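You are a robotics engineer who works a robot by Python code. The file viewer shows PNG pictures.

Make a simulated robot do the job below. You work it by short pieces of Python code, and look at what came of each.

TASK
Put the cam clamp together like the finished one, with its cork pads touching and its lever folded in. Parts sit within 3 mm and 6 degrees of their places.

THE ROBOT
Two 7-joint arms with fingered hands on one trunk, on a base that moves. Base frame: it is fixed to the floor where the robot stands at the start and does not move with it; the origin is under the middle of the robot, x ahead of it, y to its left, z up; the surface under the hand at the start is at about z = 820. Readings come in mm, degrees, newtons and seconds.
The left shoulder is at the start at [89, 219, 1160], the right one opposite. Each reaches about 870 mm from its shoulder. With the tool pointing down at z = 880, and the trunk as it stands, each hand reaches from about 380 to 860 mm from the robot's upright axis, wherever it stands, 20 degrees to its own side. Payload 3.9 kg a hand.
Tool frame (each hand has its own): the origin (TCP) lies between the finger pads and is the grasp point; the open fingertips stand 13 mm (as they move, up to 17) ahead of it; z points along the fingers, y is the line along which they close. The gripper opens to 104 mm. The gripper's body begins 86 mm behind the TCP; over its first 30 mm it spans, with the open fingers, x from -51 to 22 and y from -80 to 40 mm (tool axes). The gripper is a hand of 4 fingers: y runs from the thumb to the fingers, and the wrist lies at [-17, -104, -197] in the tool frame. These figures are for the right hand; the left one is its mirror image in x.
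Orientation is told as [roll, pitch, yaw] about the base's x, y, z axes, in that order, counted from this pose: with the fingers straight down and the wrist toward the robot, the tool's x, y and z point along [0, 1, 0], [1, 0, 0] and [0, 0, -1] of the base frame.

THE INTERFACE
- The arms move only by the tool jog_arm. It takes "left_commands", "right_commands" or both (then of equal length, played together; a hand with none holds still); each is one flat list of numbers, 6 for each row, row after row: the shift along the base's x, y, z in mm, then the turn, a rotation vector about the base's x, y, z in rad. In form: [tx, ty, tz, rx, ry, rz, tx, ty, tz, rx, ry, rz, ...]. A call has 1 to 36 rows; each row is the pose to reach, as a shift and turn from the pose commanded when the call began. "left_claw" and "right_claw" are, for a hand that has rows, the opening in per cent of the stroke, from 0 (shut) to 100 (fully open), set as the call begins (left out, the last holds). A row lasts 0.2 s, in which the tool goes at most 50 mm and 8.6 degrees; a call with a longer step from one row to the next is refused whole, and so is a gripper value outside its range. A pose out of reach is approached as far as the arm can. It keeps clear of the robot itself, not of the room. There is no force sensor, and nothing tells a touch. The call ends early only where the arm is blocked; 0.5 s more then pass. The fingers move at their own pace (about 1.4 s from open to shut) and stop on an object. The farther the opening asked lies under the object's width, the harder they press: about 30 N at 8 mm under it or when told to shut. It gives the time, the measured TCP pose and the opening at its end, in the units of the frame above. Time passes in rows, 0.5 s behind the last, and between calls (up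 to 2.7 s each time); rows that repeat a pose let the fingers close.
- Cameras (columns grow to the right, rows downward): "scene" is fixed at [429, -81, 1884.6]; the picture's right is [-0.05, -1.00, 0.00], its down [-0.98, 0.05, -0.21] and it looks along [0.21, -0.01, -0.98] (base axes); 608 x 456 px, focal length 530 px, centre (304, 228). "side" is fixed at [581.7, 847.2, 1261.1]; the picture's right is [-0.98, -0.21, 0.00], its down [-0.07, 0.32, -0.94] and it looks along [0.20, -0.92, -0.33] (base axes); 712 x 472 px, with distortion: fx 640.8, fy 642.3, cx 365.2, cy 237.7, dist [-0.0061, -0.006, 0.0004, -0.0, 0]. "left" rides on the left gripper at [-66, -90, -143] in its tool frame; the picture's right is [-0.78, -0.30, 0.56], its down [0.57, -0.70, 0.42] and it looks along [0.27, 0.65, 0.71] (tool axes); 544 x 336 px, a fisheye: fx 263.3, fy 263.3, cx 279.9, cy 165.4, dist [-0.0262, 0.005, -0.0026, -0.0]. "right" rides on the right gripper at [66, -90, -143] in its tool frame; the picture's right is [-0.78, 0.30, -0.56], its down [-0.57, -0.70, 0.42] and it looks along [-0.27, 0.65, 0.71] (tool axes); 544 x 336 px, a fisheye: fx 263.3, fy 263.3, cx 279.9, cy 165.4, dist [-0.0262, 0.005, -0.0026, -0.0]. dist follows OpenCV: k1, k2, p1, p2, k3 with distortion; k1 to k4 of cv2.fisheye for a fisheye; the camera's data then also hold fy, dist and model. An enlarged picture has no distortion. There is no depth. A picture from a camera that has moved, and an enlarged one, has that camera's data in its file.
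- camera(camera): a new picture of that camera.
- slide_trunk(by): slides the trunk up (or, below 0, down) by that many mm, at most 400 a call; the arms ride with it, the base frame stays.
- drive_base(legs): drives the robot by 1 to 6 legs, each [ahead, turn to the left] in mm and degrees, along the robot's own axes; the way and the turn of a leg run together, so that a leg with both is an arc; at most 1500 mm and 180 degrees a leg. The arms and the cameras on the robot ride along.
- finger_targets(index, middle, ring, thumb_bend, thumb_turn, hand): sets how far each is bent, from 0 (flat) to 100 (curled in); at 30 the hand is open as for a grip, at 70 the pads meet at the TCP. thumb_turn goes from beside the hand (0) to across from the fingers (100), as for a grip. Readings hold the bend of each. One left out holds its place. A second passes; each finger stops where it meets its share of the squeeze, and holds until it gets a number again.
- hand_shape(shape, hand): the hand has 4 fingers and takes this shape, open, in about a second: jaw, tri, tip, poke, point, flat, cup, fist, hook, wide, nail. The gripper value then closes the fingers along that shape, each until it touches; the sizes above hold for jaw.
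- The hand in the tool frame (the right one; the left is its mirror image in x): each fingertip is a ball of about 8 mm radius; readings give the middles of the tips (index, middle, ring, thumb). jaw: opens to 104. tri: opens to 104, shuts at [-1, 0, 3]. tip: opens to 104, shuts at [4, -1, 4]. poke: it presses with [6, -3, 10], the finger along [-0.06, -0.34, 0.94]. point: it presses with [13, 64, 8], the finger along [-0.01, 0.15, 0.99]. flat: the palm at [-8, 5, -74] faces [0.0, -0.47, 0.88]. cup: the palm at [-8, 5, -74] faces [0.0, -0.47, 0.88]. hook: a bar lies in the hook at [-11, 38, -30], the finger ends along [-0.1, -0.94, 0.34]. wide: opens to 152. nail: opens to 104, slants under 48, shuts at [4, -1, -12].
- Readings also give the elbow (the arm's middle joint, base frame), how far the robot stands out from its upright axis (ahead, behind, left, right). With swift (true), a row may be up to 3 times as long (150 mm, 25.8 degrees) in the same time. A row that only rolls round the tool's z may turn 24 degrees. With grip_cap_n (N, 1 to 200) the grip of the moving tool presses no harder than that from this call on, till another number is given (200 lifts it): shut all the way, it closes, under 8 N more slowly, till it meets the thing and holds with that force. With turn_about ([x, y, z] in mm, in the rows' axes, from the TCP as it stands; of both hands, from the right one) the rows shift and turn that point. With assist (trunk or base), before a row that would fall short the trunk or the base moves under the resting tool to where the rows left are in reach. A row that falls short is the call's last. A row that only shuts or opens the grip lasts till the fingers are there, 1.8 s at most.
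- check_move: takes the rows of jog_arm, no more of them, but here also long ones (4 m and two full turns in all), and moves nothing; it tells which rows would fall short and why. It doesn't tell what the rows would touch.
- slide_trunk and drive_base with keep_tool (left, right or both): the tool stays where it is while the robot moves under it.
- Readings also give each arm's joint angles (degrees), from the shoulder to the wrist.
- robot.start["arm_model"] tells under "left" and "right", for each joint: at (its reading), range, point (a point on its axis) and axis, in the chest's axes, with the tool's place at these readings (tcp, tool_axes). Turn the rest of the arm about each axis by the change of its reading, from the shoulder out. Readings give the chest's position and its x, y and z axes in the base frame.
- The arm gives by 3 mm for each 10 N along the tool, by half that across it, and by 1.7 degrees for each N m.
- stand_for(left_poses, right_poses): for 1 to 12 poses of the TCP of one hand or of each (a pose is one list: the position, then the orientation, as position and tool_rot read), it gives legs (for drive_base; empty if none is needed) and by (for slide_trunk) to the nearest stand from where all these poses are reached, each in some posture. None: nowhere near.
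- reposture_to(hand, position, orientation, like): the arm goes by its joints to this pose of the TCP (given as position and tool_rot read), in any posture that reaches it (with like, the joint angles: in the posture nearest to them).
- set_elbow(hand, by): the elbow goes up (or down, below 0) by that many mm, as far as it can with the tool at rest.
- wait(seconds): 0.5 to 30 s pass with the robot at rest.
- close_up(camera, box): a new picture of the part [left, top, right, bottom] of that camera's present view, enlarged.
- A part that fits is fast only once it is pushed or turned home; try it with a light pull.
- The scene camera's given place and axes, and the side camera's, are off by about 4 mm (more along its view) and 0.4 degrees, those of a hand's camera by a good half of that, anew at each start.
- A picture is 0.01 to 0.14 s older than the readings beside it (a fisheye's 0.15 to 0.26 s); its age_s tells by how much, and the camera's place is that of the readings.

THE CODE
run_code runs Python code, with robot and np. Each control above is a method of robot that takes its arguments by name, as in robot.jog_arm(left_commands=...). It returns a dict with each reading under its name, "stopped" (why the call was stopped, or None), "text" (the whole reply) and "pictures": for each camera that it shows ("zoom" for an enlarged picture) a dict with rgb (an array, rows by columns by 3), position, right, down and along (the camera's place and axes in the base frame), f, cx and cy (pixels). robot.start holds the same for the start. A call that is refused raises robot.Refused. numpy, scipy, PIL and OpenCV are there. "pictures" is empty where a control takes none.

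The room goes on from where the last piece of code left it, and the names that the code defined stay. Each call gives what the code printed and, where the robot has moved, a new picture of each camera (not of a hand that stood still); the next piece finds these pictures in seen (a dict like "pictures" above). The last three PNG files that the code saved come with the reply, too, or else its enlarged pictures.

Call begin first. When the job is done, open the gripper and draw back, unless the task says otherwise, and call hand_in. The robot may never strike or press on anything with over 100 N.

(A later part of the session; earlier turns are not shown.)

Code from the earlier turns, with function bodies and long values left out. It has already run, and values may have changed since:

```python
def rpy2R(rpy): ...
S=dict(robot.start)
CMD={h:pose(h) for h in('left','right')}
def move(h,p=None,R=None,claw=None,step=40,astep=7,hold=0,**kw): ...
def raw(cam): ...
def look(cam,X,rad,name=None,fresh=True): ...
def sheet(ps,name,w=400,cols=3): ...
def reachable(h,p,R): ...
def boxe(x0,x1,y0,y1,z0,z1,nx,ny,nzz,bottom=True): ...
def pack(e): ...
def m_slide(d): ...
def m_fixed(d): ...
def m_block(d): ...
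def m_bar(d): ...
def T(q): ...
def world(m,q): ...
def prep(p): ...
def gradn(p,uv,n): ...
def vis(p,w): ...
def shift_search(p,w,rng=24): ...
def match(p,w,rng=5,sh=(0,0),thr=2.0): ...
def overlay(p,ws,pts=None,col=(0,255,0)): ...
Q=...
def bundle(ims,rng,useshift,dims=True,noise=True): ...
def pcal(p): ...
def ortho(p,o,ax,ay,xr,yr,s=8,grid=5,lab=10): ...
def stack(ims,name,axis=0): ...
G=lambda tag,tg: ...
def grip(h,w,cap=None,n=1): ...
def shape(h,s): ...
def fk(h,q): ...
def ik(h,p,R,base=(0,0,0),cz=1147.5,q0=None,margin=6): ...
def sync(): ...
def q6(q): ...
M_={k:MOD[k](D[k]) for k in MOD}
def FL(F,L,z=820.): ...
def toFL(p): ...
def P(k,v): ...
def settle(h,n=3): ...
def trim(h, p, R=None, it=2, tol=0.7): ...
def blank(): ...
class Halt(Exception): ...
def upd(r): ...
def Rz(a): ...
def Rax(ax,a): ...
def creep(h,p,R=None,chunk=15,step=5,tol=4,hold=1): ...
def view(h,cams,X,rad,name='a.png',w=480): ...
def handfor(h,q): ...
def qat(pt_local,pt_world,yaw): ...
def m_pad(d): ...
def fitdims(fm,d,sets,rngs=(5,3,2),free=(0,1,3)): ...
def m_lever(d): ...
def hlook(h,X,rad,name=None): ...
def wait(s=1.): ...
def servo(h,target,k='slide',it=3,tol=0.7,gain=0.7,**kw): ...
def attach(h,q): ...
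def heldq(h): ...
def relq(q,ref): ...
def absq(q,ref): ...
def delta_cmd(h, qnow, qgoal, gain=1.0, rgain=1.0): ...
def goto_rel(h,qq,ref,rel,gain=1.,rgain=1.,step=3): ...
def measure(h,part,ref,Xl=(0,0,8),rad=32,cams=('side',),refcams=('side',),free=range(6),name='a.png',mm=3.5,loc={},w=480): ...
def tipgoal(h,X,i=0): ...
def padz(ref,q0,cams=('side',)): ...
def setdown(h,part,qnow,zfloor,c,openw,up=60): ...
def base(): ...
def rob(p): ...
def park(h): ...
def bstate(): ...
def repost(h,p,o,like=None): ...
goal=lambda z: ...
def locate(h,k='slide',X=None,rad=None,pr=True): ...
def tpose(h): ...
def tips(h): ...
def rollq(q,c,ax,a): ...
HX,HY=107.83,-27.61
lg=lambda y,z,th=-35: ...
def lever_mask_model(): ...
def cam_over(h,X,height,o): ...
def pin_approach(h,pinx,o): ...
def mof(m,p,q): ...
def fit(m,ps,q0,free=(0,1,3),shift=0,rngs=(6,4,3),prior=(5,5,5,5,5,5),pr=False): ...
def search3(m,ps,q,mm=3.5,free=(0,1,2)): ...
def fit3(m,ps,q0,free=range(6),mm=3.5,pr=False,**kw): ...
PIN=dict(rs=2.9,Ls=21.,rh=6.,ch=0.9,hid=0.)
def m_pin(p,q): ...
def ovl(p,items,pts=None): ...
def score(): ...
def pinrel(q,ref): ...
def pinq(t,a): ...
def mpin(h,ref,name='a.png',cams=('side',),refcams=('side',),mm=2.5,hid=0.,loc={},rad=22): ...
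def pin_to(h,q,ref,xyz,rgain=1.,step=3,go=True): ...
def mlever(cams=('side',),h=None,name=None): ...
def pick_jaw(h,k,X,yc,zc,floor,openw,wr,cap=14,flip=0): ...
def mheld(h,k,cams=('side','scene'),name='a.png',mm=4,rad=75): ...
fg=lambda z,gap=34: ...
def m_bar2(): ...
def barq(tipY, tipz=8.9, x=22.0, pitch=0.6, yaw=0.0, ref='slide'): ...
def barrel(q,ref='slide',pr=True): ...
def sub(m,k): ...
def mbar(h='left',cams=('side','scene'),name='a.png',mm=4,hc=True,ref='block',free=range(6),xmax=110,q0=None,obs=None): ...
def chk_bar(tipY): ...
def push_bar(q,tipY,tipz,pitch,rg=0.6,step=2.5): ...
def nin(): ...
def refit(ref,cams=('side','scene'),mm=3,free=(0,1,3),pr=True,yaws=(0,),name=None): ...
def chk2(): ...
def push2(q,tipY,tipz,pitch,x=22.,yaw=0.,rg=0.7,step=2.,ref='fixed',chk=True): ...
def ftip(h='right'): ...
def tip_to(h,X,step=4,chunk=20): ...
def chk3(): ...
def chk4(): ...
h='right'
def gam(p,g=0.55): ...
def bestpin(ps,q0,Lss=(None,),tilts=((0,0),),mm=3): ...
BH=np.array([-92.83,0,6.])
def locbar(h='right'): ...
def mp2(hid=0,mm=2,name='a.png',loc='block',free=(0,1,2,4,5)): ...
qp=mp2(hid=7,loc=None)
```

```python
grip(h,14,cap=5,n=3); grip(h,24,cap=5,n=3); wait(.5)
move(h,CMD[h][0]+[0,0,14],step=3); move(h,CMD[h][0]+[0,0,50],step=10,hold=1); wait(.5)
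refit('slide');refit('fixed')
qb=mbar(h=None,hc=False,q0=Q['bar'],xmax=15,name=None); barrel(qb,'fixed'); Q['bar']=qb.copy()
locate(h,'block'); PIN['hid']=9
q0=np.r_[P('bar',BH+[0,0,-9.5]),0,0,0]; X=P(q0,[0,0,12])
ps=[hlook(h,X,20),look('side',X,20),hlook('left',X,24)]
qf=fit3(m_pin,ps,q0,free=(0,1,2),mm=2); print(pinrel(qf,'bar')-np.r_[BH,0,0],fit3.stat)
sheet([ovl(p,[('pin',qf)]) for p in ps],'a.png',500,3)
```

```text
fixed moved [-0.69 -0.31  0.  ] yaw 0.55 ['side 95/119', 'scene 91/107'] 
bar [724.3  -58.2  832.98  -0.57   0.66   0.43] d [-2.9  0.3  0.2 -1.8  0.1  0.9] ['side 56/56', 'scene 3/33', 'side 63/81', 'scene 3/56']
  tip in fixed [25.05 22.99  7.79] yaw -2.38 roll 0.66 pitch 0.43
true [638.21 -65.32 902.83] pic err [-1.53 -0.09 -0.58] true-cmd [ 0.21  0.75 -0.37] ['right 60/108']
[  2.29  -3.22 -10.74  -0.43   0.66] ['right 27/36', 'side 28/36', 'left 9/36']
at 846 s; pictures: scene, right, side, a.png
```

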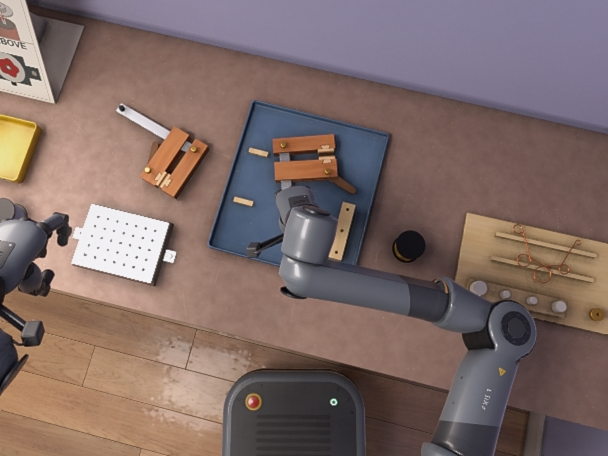

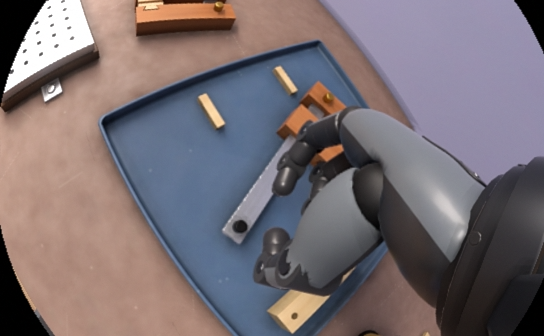

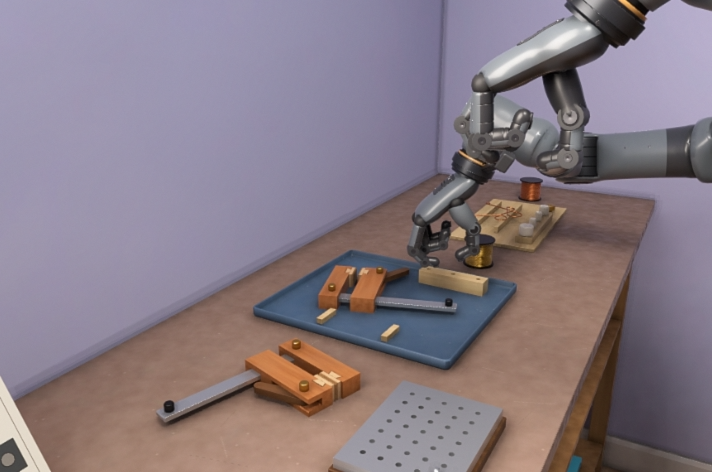

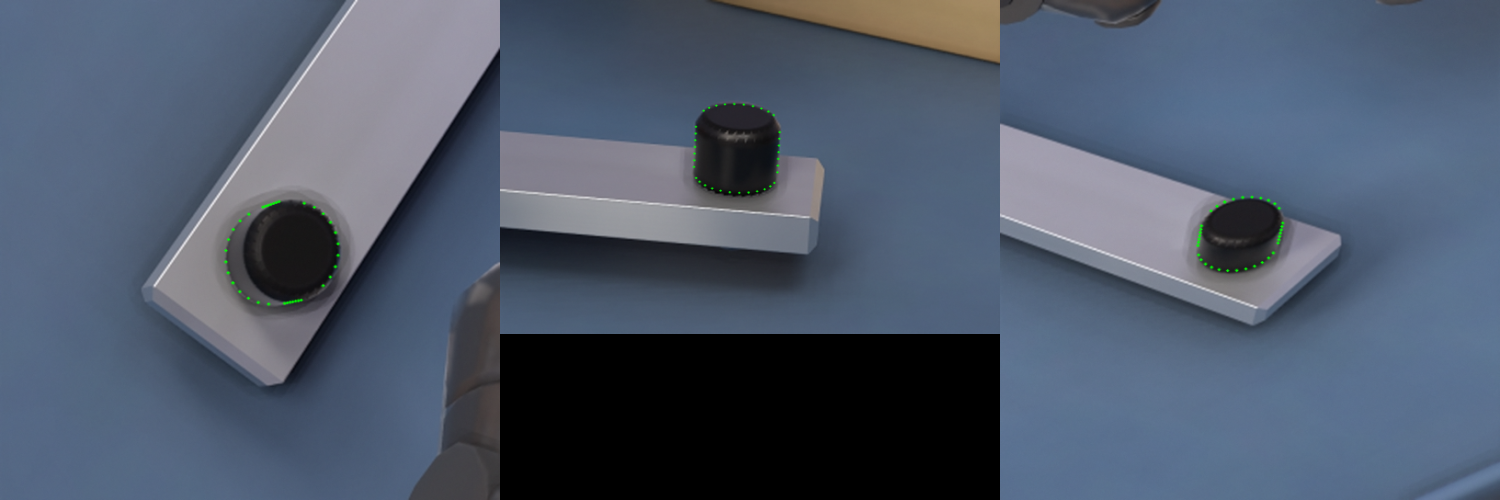

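```python
p=np.array([680,-300,990.])
move(h,CMD[h][0]+[0,0,40],step=15)
if reachable(h,p,[0,0,5]): move(h,p,[0,0,5],step=25,astep=4)
shape('right','tri'); grip('right',104,cap=4,n=3); wait(.5); print(S['right_fingertips'],S['right_grip_width'])
refit('slide',yaws=(-1,0,1));refit('fixed',yaws=(-1,0,1))
qb=mbar(h=None,hc=False,q0=qb*0+np.array([726.3,-58.5,832.8,1.2,0.6,-0.4]),xmax=15,name=None); barrel(qb,'fixed'); barrel(qb); Q['bar']=qb.copy()
def gaps():
    r=relq(Q['fixed'],Q['slide']); g=[relq(np.r_[P('fixed',[x,0,0]),0],Q['slide'])[1] for x in (22,63,107.7)]
    print('  fixed in slide X %.2f yaw %.2f gaps bar/mid/pad'%(r[0],r[3]),np.round(g,2)); return g
gaps()
Q['lever']=absq([HX,HY,7.4,-35],Q['slide'])
X=P('slide',[90,-20,12]); p1=look('scene',X,100); p2=look('side',X,90)
sheet([ovl(p,[('lever',Q['lever']),('slide',Q['slide']),('fixed',Q['fixed'])]) for p in (p1,p2)],'a.png',700,2)
```

```text
[[11.3, 59.7, 3.2], [-11.0, 58.9, 4.0], [-29.4, -6.6, -53.8], [-0.8, -60.0, 0.2]] 94.3
   slide moved [ 0. -0.  0.] yaw -0.00 ['side 103/113', 'scene 86/101'] 
   fixed moved [0.01 0.03 0.  ] yaw 0.01 ['side 97/119', 'scene 92/107'] 
bar [724.66 -58.67 832.76   1.29   0.62  -0.44] d [-1.6 -0.2 -0.   0.1  0.  -0. ] ['side 57/57', 'scene 34/34', 'side 67/81', 'scene 43/56']
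  tip in fixed [22.15 23.42  9.17] yaw -0.52 roll 0.62 pitch -0.44
  tip in slide [21.02 44.48  9.17] yaw 0.70 roll 0.62 pitch -0.44
  fixed in slide X -0.63 yaw 1.22 gaps bar/mid/pad [21.07 21.94 22.9 ]
at 856 s; pictures: scene, right, side, a.png
```

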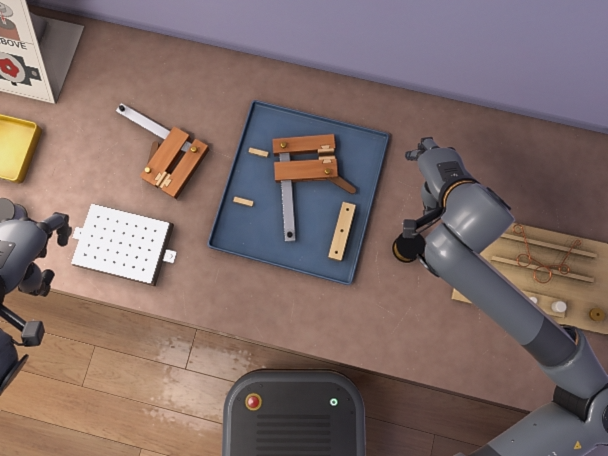

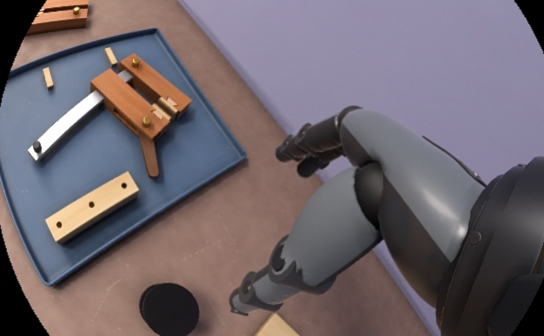

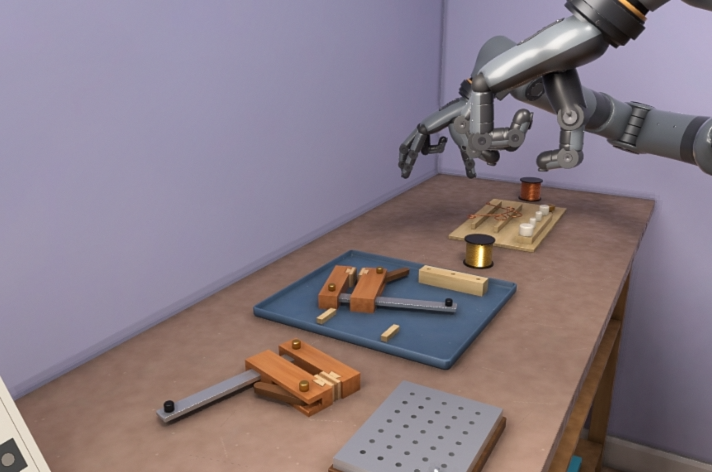

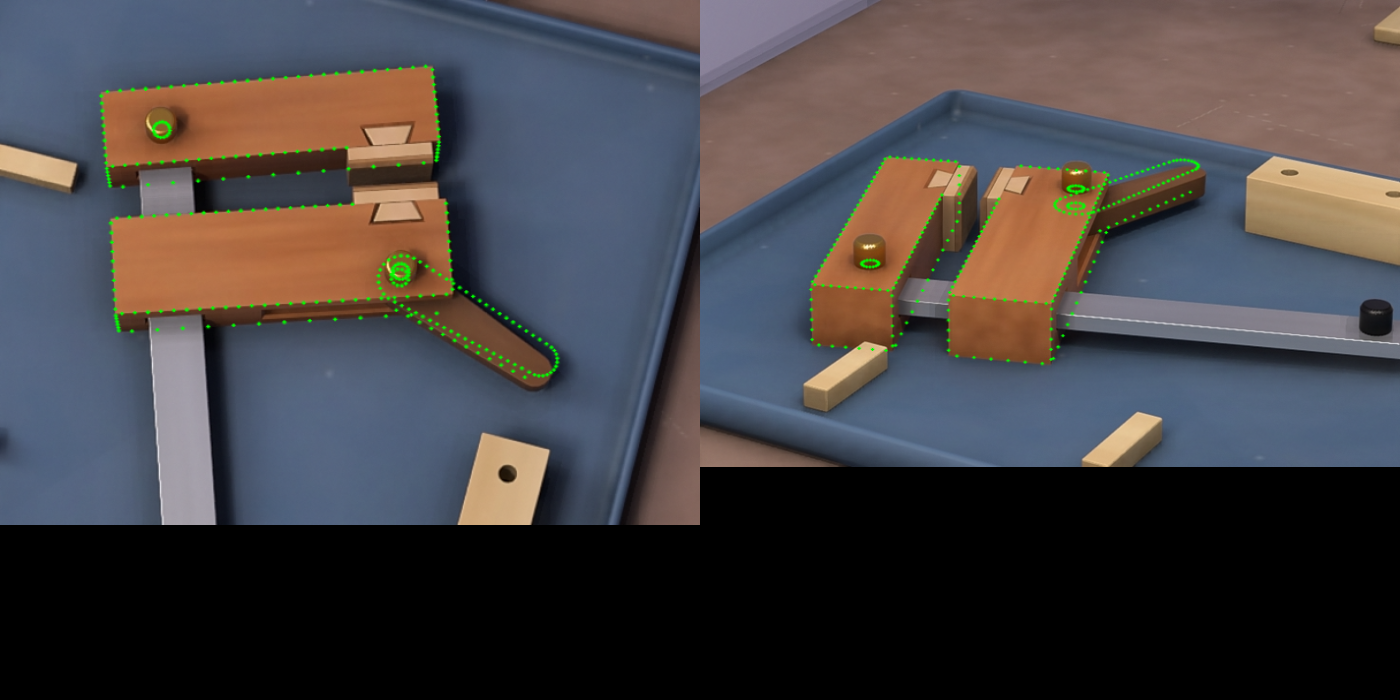

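```python
Q['lever']=absq([HX,HY,7.4,-40],Q['slide']); mlever(('side','scene'))
o=[0,0,1.3]; g=P('fixed',[66,30-43.5,21.0]); print(g)
if reachable(h,g+[0,0,70],o): move(h,g+[0,0,70],o,step=20,hold=1)
creep(h,g+[0,0,25],chunk=25,step=8); wait(.5); tp=locate(h,'slide')
print([relq(np.r_[t,0],Q['slide'])[:3].round(1) for t in tips(h)],S['right_fingertips'])
creep(h,CMD[h][0]+(g-tp),chunk=9,step=3); wait(.5); tp=locate(h,'slide')
print([relq(np.r_[t,0],Q['slide'])[:3].round(1) for t in tips(h)],S['right_fingertips'],S['right_joint angles'])
refit('slide',cams=('side',));refit('fixed',cams=('side',)); gaps()
X=P('slide',[66,5,20]); sheet([look('side',X,75)['rgb'],hlook('right',X,70)['rgb']],'c.png',700,2)
```

```text
lever rel [107.79 -27.8    7.18 -38.36   2.06   1.28] ['side 58/88', 'scene 65/88']
[ 793.92 -101.31  845.4 ]
true [ 793.43 -100.97  871.15] pic err [-0.32 -0.48  1.04] true-cmd [-0.49  0.34  0.75] ['right 67/101']
[array([53.3, 67.6, 43.5]), array([75.6, 67. , 42.7]), array([ 94.8,   1.8, 100.6]), array([ 66.8, -52. ,  46.6])] [[11.3, 59.7, 3.2], [-11.0, 58.9, 4.0], [-29.4, -6.6, -53.8], [-0.8, -60.0, 0.2]]
true [ 794.91 -101.42  844.89] pic err [0.58 1.09 0.33] true-cmd [0.51 0.23 0.24] ['right 69/101']
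[array([53.8, 69.1, 17.3]), array([76.1, 68.5, 16.5]), array([95.2,  3.2, 74.3]), array([ 67.2, -50.5,  20.3])] [[11.3, 59.7, 3.2], [-11.0, 58.9, 4.0], [-29.4, -6.6, -53.8], [-0.8, -60.0, 0.2]] [65.0, 35.1, -58.1, 87.1, 41.7, -74.8, 58.0]
  fixed in slide X -0.76 yaw 1.23 gaps bar/mid/pad [21.07 21.95 22.91]
at 871 s; pictures: scene, right, side, c.png
```

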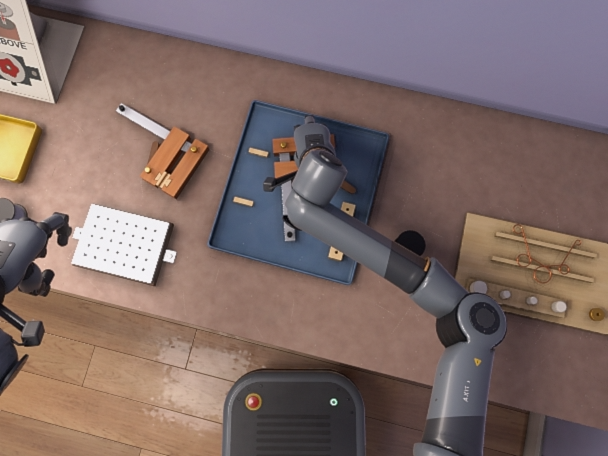

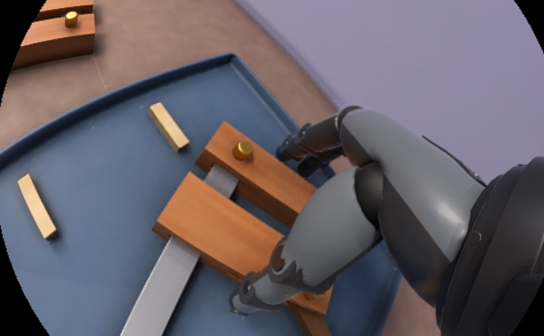

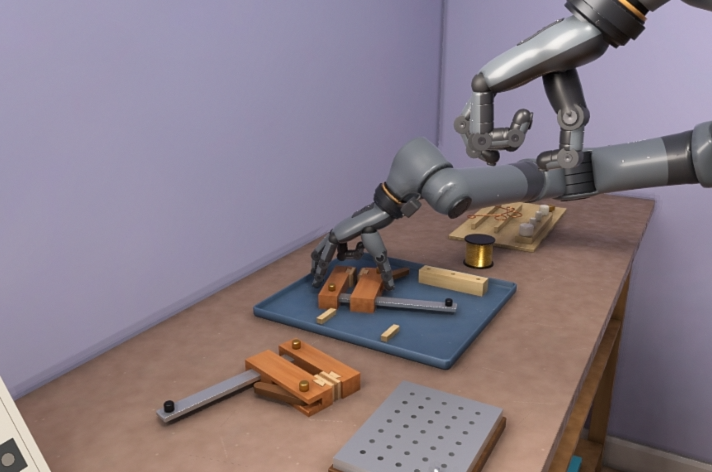

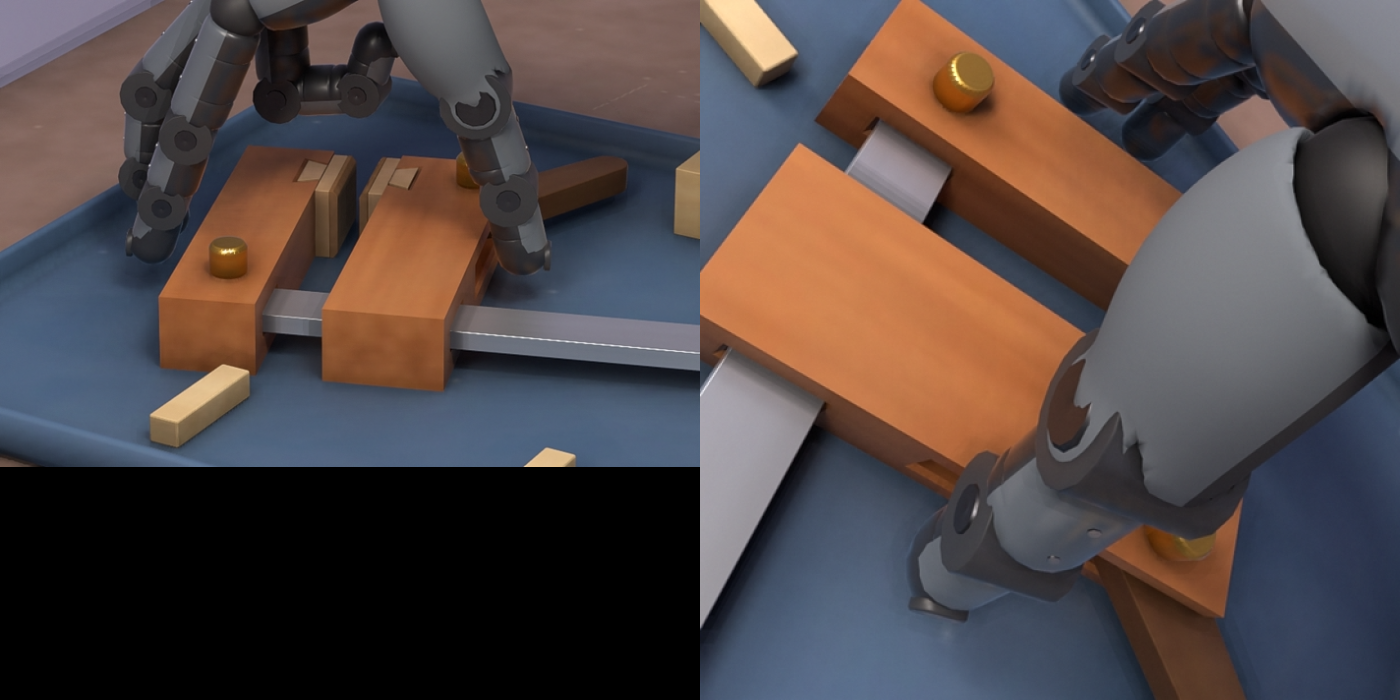

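```python
move(h,CMD[h][0]+[0,0,1.5],step=1.5,hold=1)
def sq(w,cap=6):
    grip(h,w,cap=cap,n=3); wait(.6)
    refit('slide',cams=('side',),mm=4,yaws=(-1,0,1),pr=False);refit('fixed',cams=('side',),mm=4,yaws=(-1,0,1),pr=False)
    print(w,'w',S['right_grip_width'],[t[1] for t in S['right_fingertips']],Q['slide'],Q['fixed']); return gaps()
for w in (96,92):
    gg=sq(w)
X=P('slide',[66,5,20]); sheet([look('side',X,75)['rgb'],look('side',P('slide',[107,10,15]),25)['rgb']],'c.png',700,2)
```

```text
96 w 92.1 [55.1, 55.9, -6.6, -56.5] [784.75 -35.73 824.4  -89.39] [805.26 -34.59 824.4  -88.15]
  fixed in slide X -0.92 yaw 1.24 gaps bar/mid/pad [21.   21.89 22.86]
92 w 89.8 [54.1, 54.1, -6.6, -54.5] [785.59 -34.82 824.4  -87.97] [806.49 -34.13 824.4  -88.67]
  fixed in slide X 0.05 yaw -0.70 gaps bar/mid/pad [20.64 20.14 19.59]
at 877 s; pictures: scene, right, side, c.png
```

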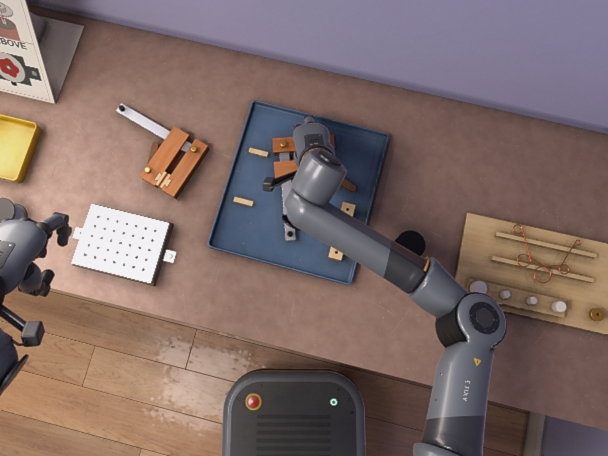

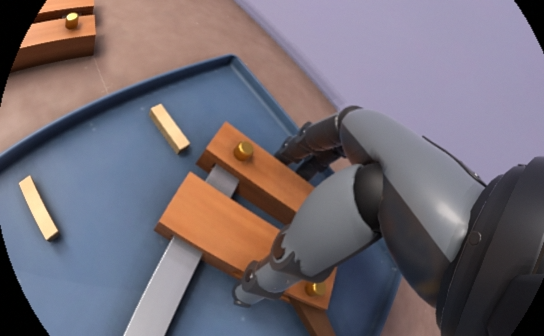

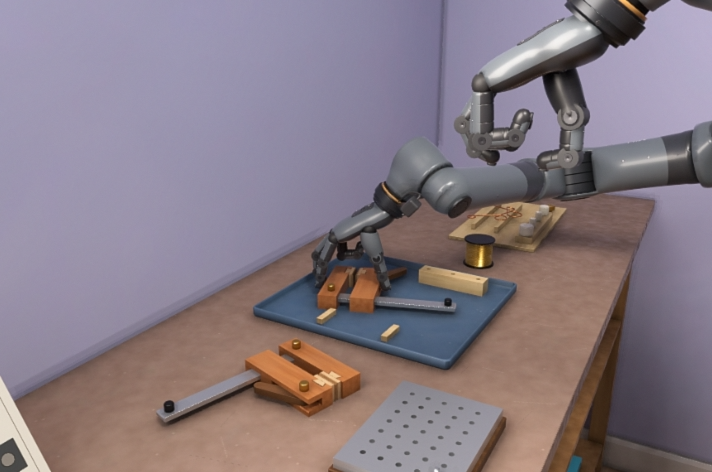

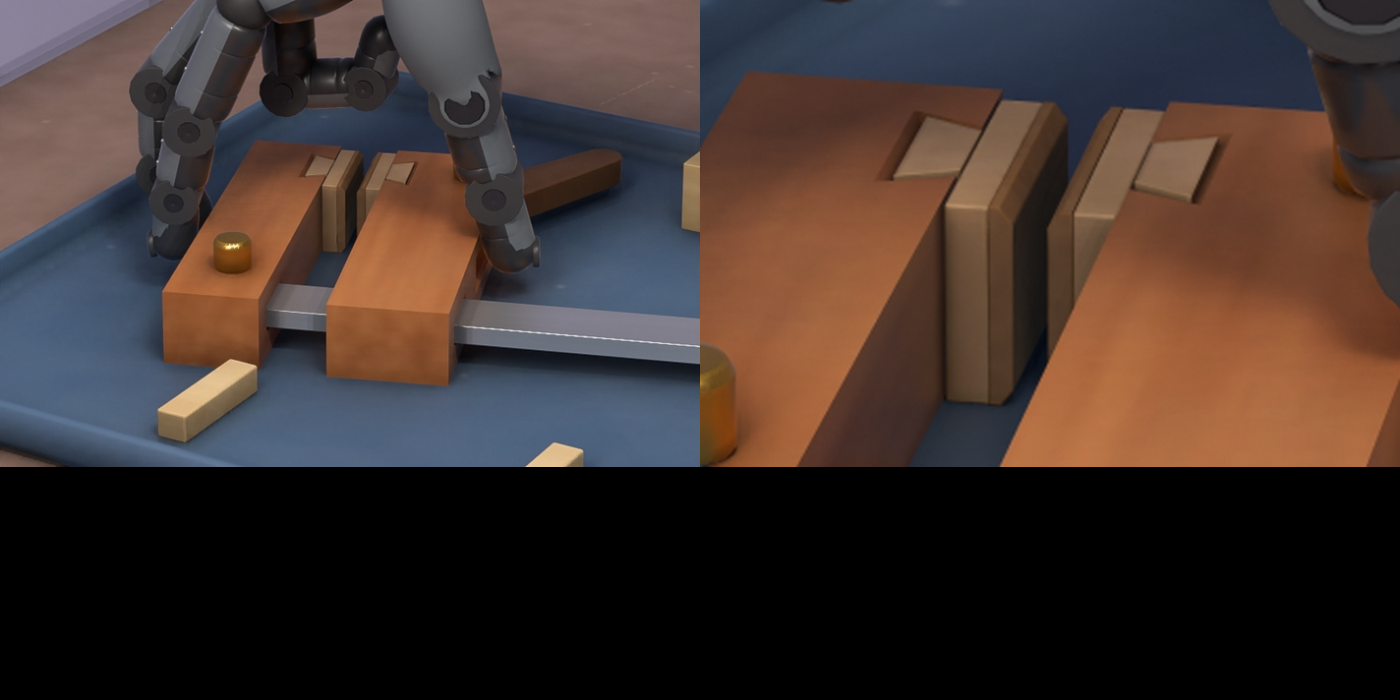

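```python
gg=sq(88.4)
X=P('slide',[66,5,20]); sheet([look('side',X,75)['rgb'],look('side',P('slide',[107,10,15]),25)['rgb']],'c.png',700,2)
```

```text
88.4 w 87.9 [51.7, 50.9, -6.6, -52.8] [785.54 -34.89 824.4  -87.94] [806.5  -34.1  824.4  -88.68]
  fixed in slide X -0.04 yaw -0.74 gaps bar/mid/pad [20.69 20.16 19.59]
at 879 s; pictures: scene, side, c.png
```

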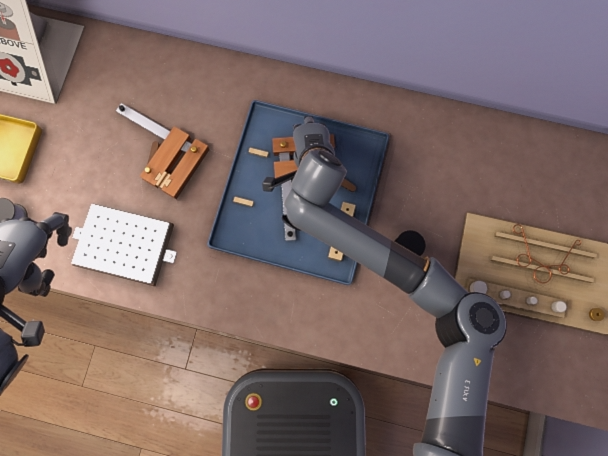

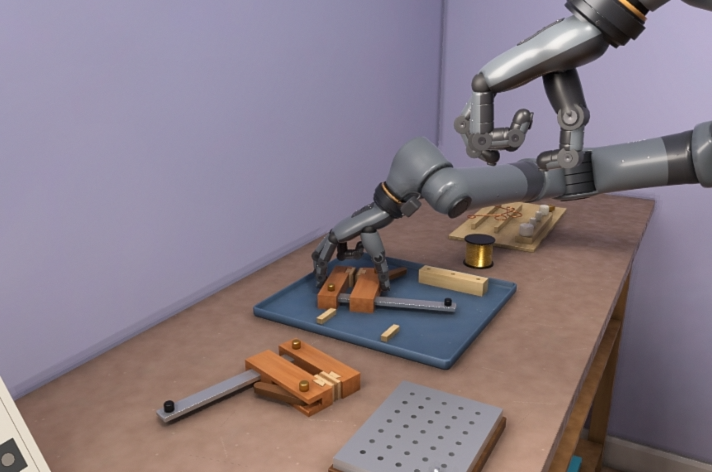

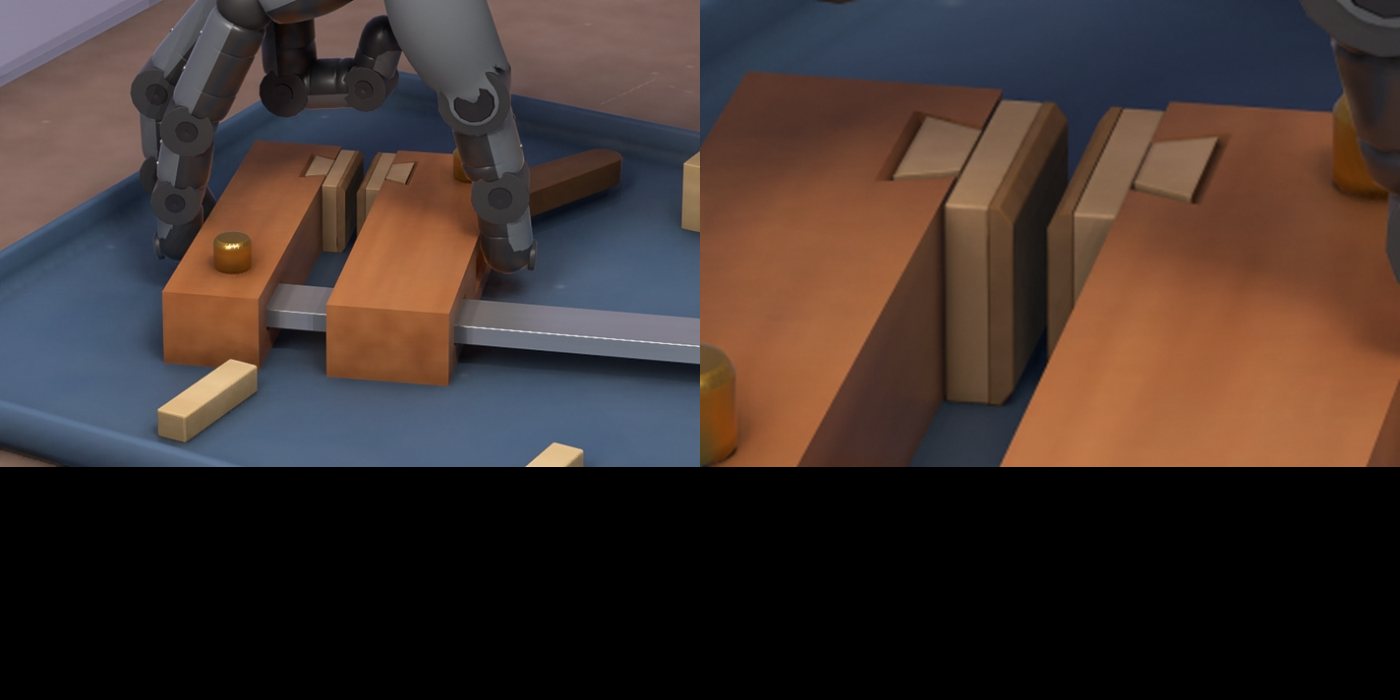

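```python
grip(h,104,cap=6,n=3); wait(.5); locate(h,'slide')
th=relq(np.r_[tips(h)[3],0],Q['slide'])[:3]; print(th)
d=P('slide',[40.5,th[1],22.0])-P('slide',th); print(d)
move(h,CMD[h][0]+d,step=4,hold=1); wait(.5); locate(h,'slide')
print([relq(np.r_[t,0],Q['slide'])[:3].round(1) for t in tips(h)])
gg=sq(92); gg=sq(88.4)
X=P('slide',[50,5,20]); sheet([look('side',X,75)['rgb'],look('side',P('slide',[107,10,15]),25)['rgb'],hlook('right',P('slide',[35,-10,15]),55)['rgb']],'c.png',600,3)
```

```text
true [ 795.12 -100.33  845.83] pic err [-0.55  0.48 -0.55] true-cmd [ 0.72  1.32 -0.32] ['right 70/101']
[ 64.44 -53.46  20.09]
[-0.86 23.92  1.91]
true [793.72 -77.27 848.49] pic err [-0.55  0.52  0.94] true-cmd [0.17 0.46 0.43] ['right 87/113']
[array([32. , 64. , 20.8]), array([54.6, 65.4, 20.4]), array([72. , -0.4, 77.9]), array([ 41.3, -54. ,  22.7])]
92 w 92.4 [52.6, 54.3, -6.6, -55.1] [785.36 -34.94 824.4  -88.03] [799.84 -34.91 824.4  -87.39]
  fixed in slide X 0.47 yaw 0.63 gaps bar/mid/pad [14.72 15.18 15.67]
88.4 w 87.9 [52.0, 52.3, -6.6, -53.3] [786.62 -35.14 824.4  -88.48] [800.75 -34.94 824.4  -87.64]
  fixed in slide X 0.18 yaw 0.84 gaps bar/mid/pad [14.45 15.05 15.7 ]
at 886 s; pictures: scene, right, side, c.png
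```

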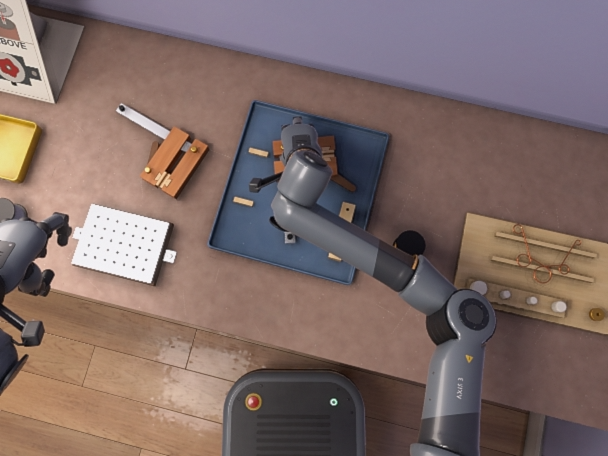

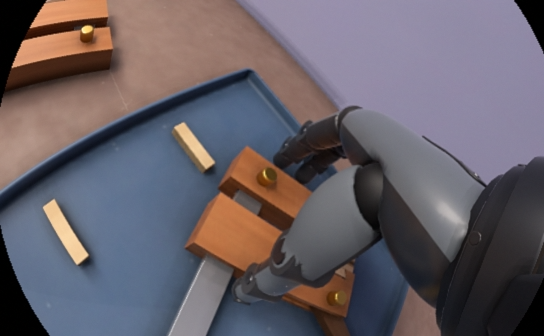

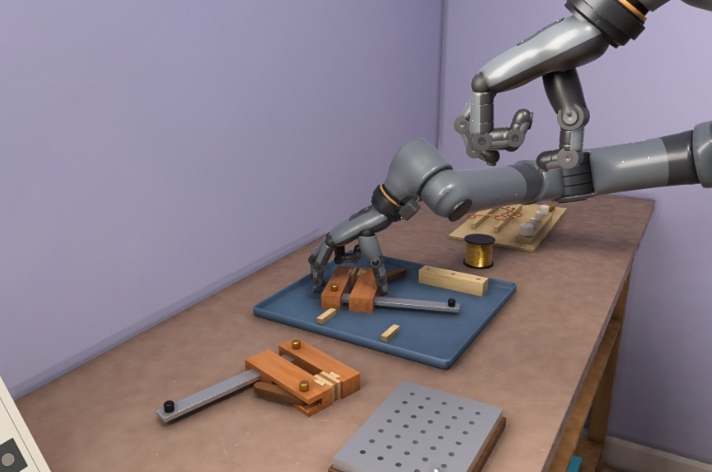

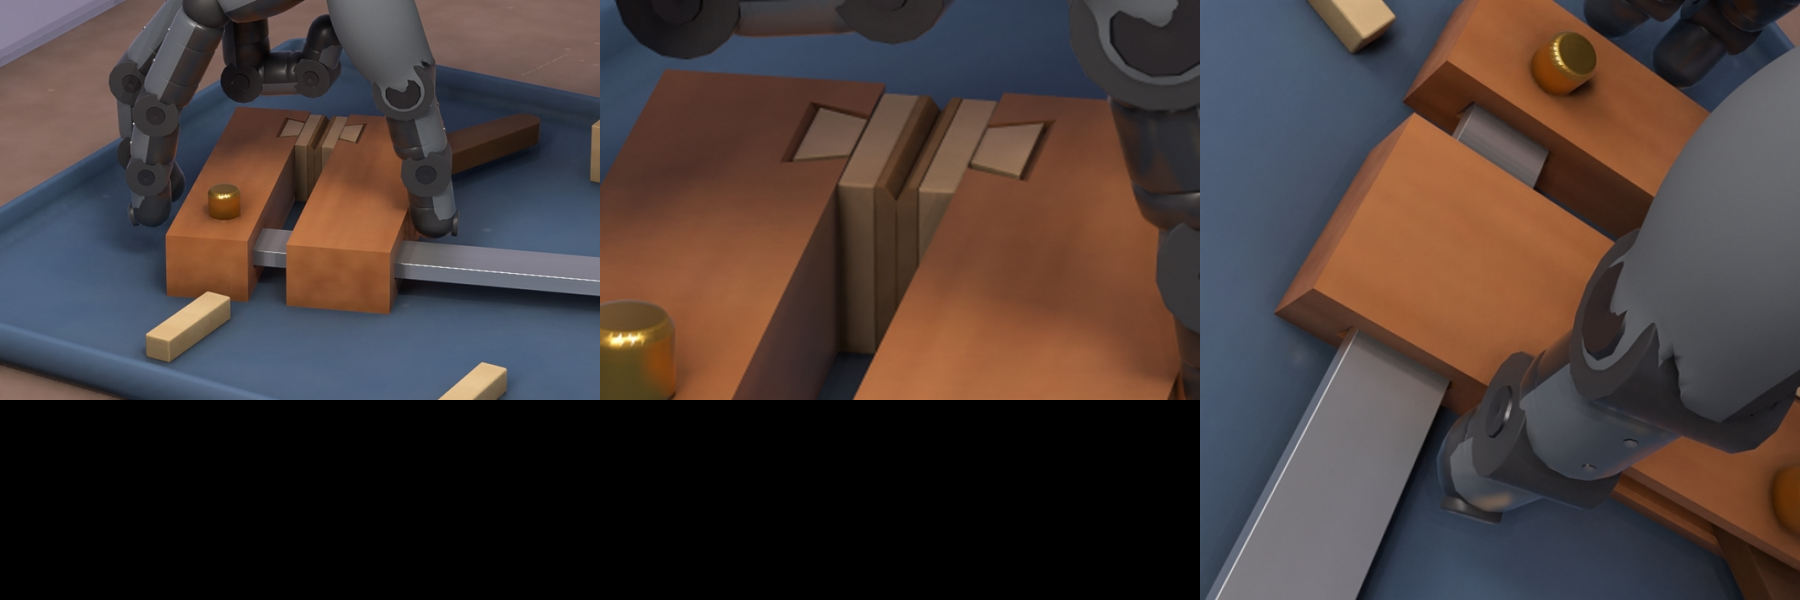

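```python
grip(h,104,cap=6,n=3); wait(.5)
move(h,CMD[h][0]+[0,0,30],step=5); move(h,CMD[h][0]+[0,0,60],step=15)
p=np.array([680,-300,990.])
if reachable(h,p,[0,0,5]): move(h,p,[0,0,5],step=25,astep=4,hold=1)
wait(.5)
def survey(name='a.png',lever=True):
    refit('slide',mm=5,yaws=(-1,0,1),pr=False);refit('fixed',mm=5,yaws=(-1,0,1),pr=False)
    refit('slide',mm=1.5,pr=False);refit('fixed',mm=1.5,pr=False); print(Q['slide'],Q['fixed'])
    q0=barq(24.5,9.1,22,-0.4,0,'fixed')
    qb=mbar(h=None,hc=False,q0=q0,xmax=15,name=None); barrel(qb,'fixed'); barrel(qb); Q['bar']=qb.copy(); gaps()
survey()
Q['lever']=absq([HX,HY,7.2,-38.4,2,1.3],Q['slide']); mlever(('side','scene'))
X=P('slide',[63,-20,12]); p1=look('scene',X,120); p2=look('side',X,110)
sheet([ovl(p,[('lever',Q['lever']),('slide',Q['slide']),('fixed',Q['fixed']),('bar',Q['bar'])]) for p in (p1,p2)],'a.png',700,2)
```

```text
[786.63 -35.26 824.4  -88.46] [800.77 -35.3  824.4  -87.62]
bar [720.5  -58.82 832.72   1.39   0.63  -0.5 ] d [-1.   1.8 -0.  -1.   0.6 -0.1] ['side 57/57', 'scene 34/34', 'side 65/80', 'scene 45/56']
  tip in fixed [21.98 23.6   9.23] yaw -0.99 roll 0.63 pitch -0.50
  tip in slide [22.06 38.05  9.23] yaw -0.15 roll 0.63 pitch -0.50
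  fixed in slide X 0.43 yaw 0.84 gaps bar/mid/pad [14.46 15.06 15.71]
lever rel [107.82 -27.88   7.17 -38.5    2.05   1.28] ['side 58/88', 'scene 67/88']
at 899 s; pictures: scene, right, side, a.png
```

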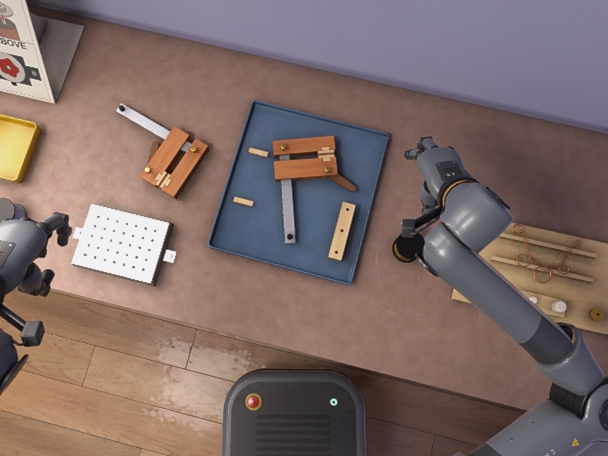

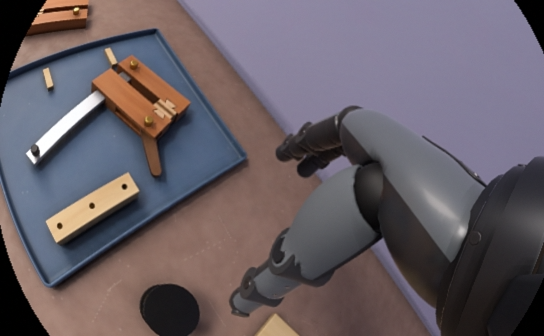

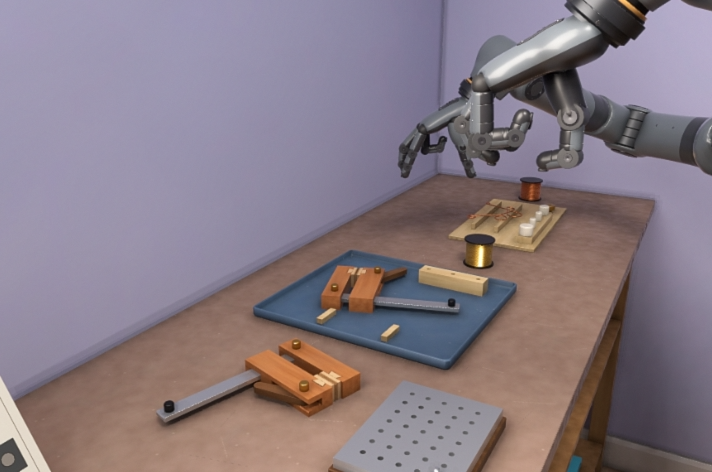

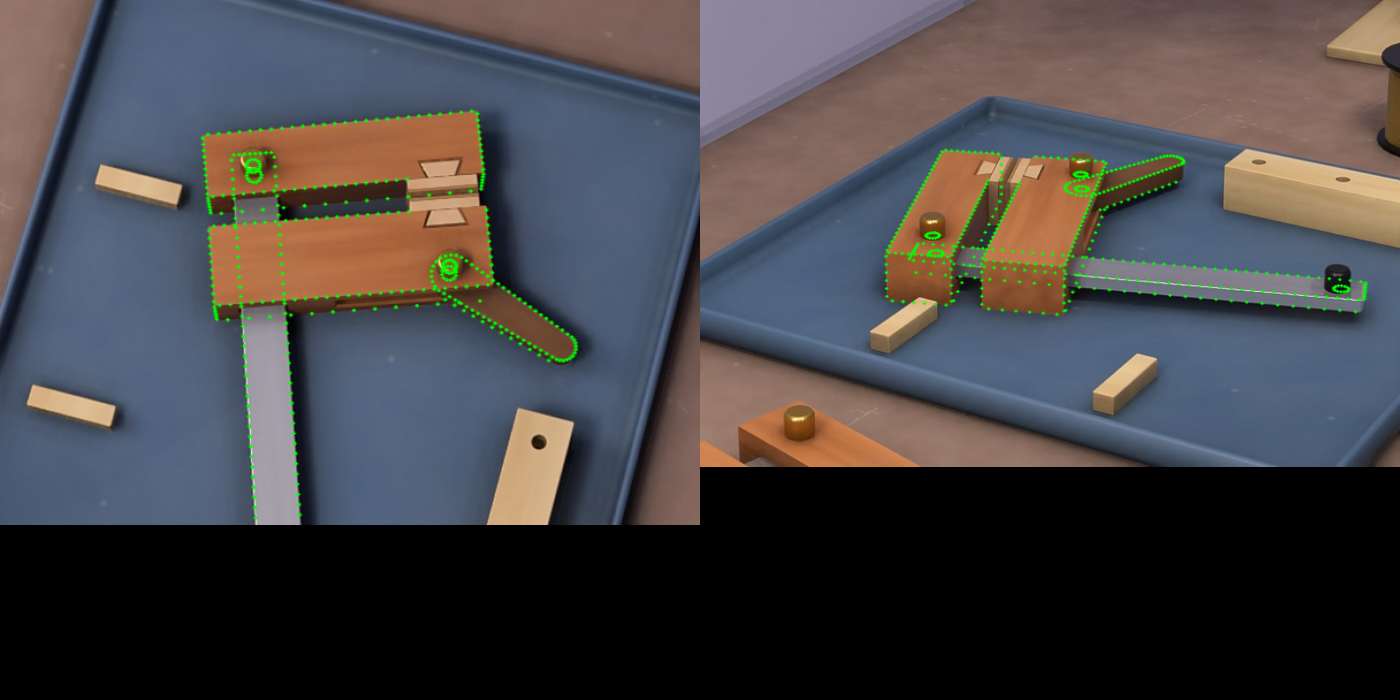

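```python
shape('right','poke'); wait(1.0); print(S['right_fingertips'])
def lp(a,r=54.,z=17.): return P('slide',[HX+r*np.cos(np.radians(a)),HY+r*np.sin(np.radians(a)),z])
o=[0,-8,20]; R=rpy2R(o); FT=np.array(S['right_fingertips'][0])
for a in (-12,-60,-100,-140): print(a,lp(a),ik('right',lp(a)-R@FT,o,*bstate(),q0=S['right_joint angles']))
p=lp(-12,z=55)-R@FT
if reachable(h,p,o): move(h,p,o,step=15,astep=3,hold=1)
wait(.5); locate(h,'slide'); tip_to(h,lp(-12,z=30),step=5); wait(.5); locate(h,'slide'); tip_to(h,lp(-12),step=3); wait(.5); locate(h,'slide')
print(relq(np.r_[ftip(),0],Q['slide'])[:3],S['right_fingertips'])
X=lp(-25,z=25); sheet([look('side',X,65)['rgb'],hlook('right',X,60)['rgb']],'c.png',700,2)
```

```text
[[6.6, -14.0, -2.4], [-10.7, -3.7, -44.9], [-30.0, -7.1, -53.7], [18.5, 1.5, -34.5]]
-12 [ 752.12 -196.89  841.4 ] (0.0, array([ 52.,  57., -52., 103.,  49., -54.,  37.]))
-60 [ 715.9  -172.03  841.4 ] (0.0, array([ 42.,  50., -42., 111.,  41., -64.,  37.]))
-100 [ 708.51 -135.84  841.4 ] (0.0, array([ 44.,  46., -45., 111.,  37., -67.,  41.]))
-140 [ 726.12 -103.37  841.4 ] (0.0, array([ 48.,  41., -48., 106.,  35., -67.,  42.]))
true [ 767.18 -197.27  878.6 ] pic err [ 0.11  0.18 -0.2 ] true-cmd [-0.54  0.96 -0.37] ['right 87/101']
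true [ 768.45 -197.73  852.88] pic err [-0.63  0.79 -0.35] true-cmd [0.1  1.07 0.19] ['right 88/113']
true [ 768.16 -197.99  840.7 ] pic err [0.72 0.25 0.08] true-cmd [0.45 0.88 1.56] ['right 89/113']
[160.82 -38.49  18.38] [[6.2, -14.0, -4.1], [-10.7, -3.7, -44.9], [-30.0, -7.1, -53.7], [18.5, 1.5, -34.5]]
at 911 s; pictures: scene, right, side, c.png
```

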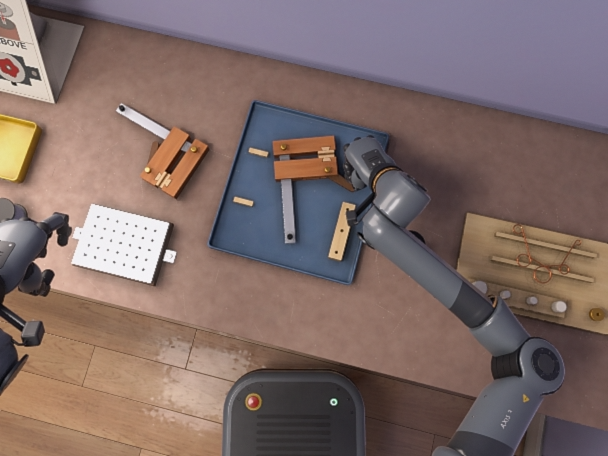

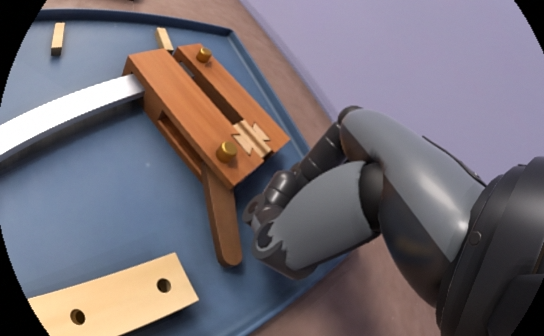

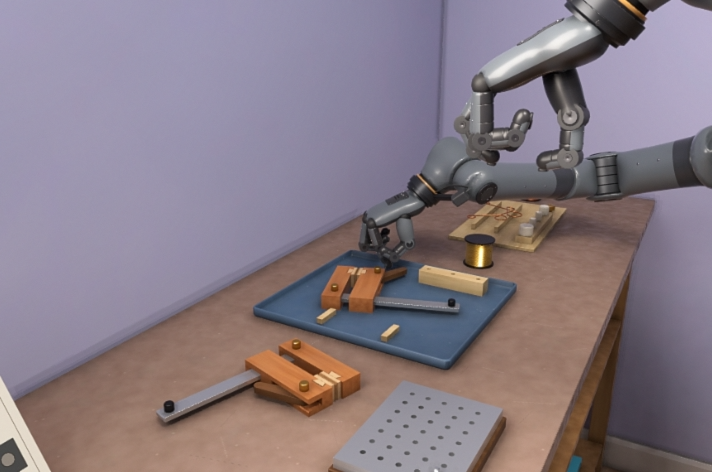

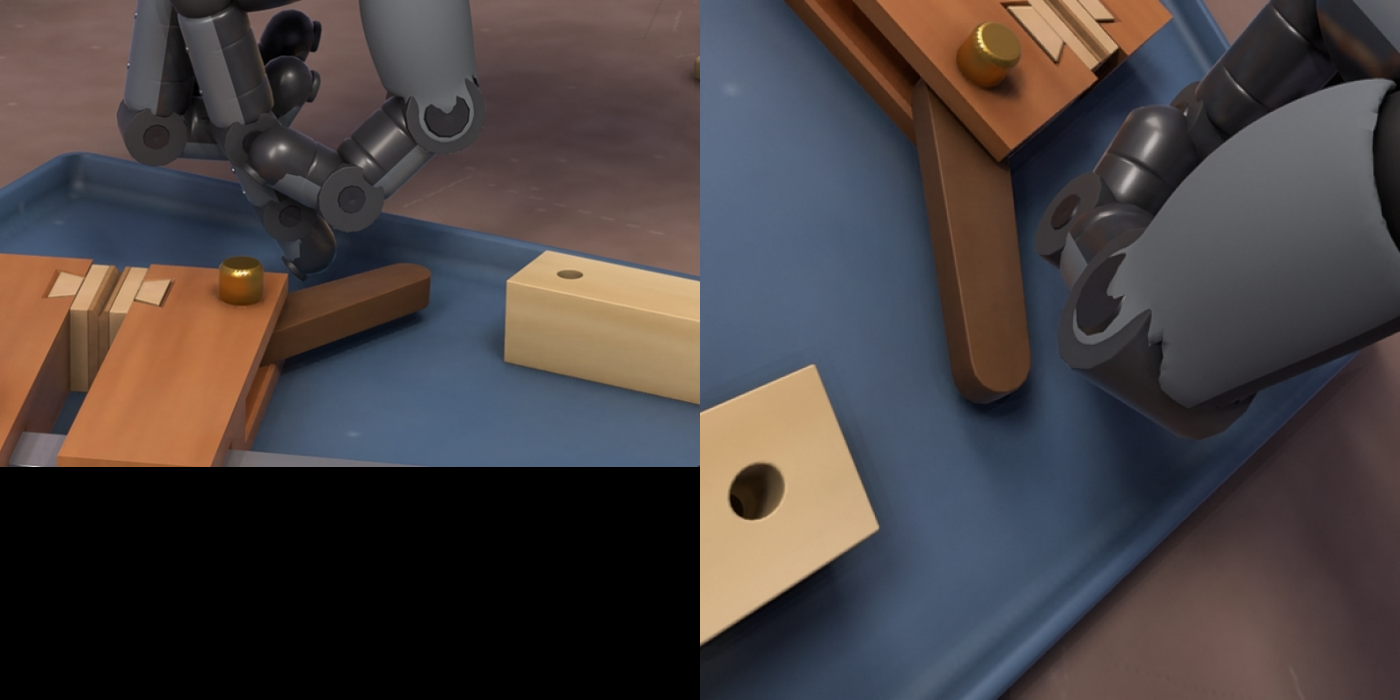

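```python
def sweep(a0,a1,r=54.,z=16.5,da=3.):
    off=CMD[h][0]-ftip(); n=int(np.ceil(abs(a1-a0)/da)); p0=CMD[h][0].copy(); rows=[]
    pts=[lp(a,r,z)+off for a in np.linspace(a0,a1,n+1)[1:]]; pts.append(pts[-1])
    for p in pts: rows+=list(p-p0)+[0,0,0]
    r_=upd(robot.jog_arm(right_commands=[float(x) for x in rows])); CMD[h]=(pts[-1],CMD[h][1]); wait(.5)
def lev(ang,name='a.png',cams=('side',)):
    refit('slide',cams=('side',),mm=3);refit('fixed',cams=('side',),mm=3); locate(h,'slide',pr=False); best=None
    X=P(absq([HX,HY,7.2,ang],Q['slide']),[38,0,5]); ps=[look(c,X,45) for c in cams]+[p for p in (hlook(h,X,45),) if p is not None]
    for da in (-6,-3,0,3,6):
        q=fit3(M_['lever'],ps,absq([HX,HY,7.2,ang+da,0,1.3],Q['slide']),mm=1.5,free=(3,5))
        if best is None or nin()>best[0]: best=(nin(),q,fit3.stat)
    Q['lever']=best[1]; print('lever rel',relq(Q['lever'],Q['slide']),best[2],'finger',relq(np.r_[ftip(),0],Q['slide'])[:3],S['right_fingertips'][0])
    sheet([ovl(p,[('lever',Q['lever']),('slide',Q['slide'])]) for p in ps],name,600,len(ps))
sweep(-12,-62); lev(-79); gaps()
```

```text
lever rel [107.83 -27.61   7.2  -75.09  -0.     1.99] ['side 54/88', 'right 40/88'] finger [135.04 -76.06  15.03] [6.2, -14.0, -4.1]
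  fixed in slide X 0.32 yaw 0.87 gaps bar/mid/pad [14.42 15.04 15.73]
at 915 s; pictures: scene, right, side, a.png
```

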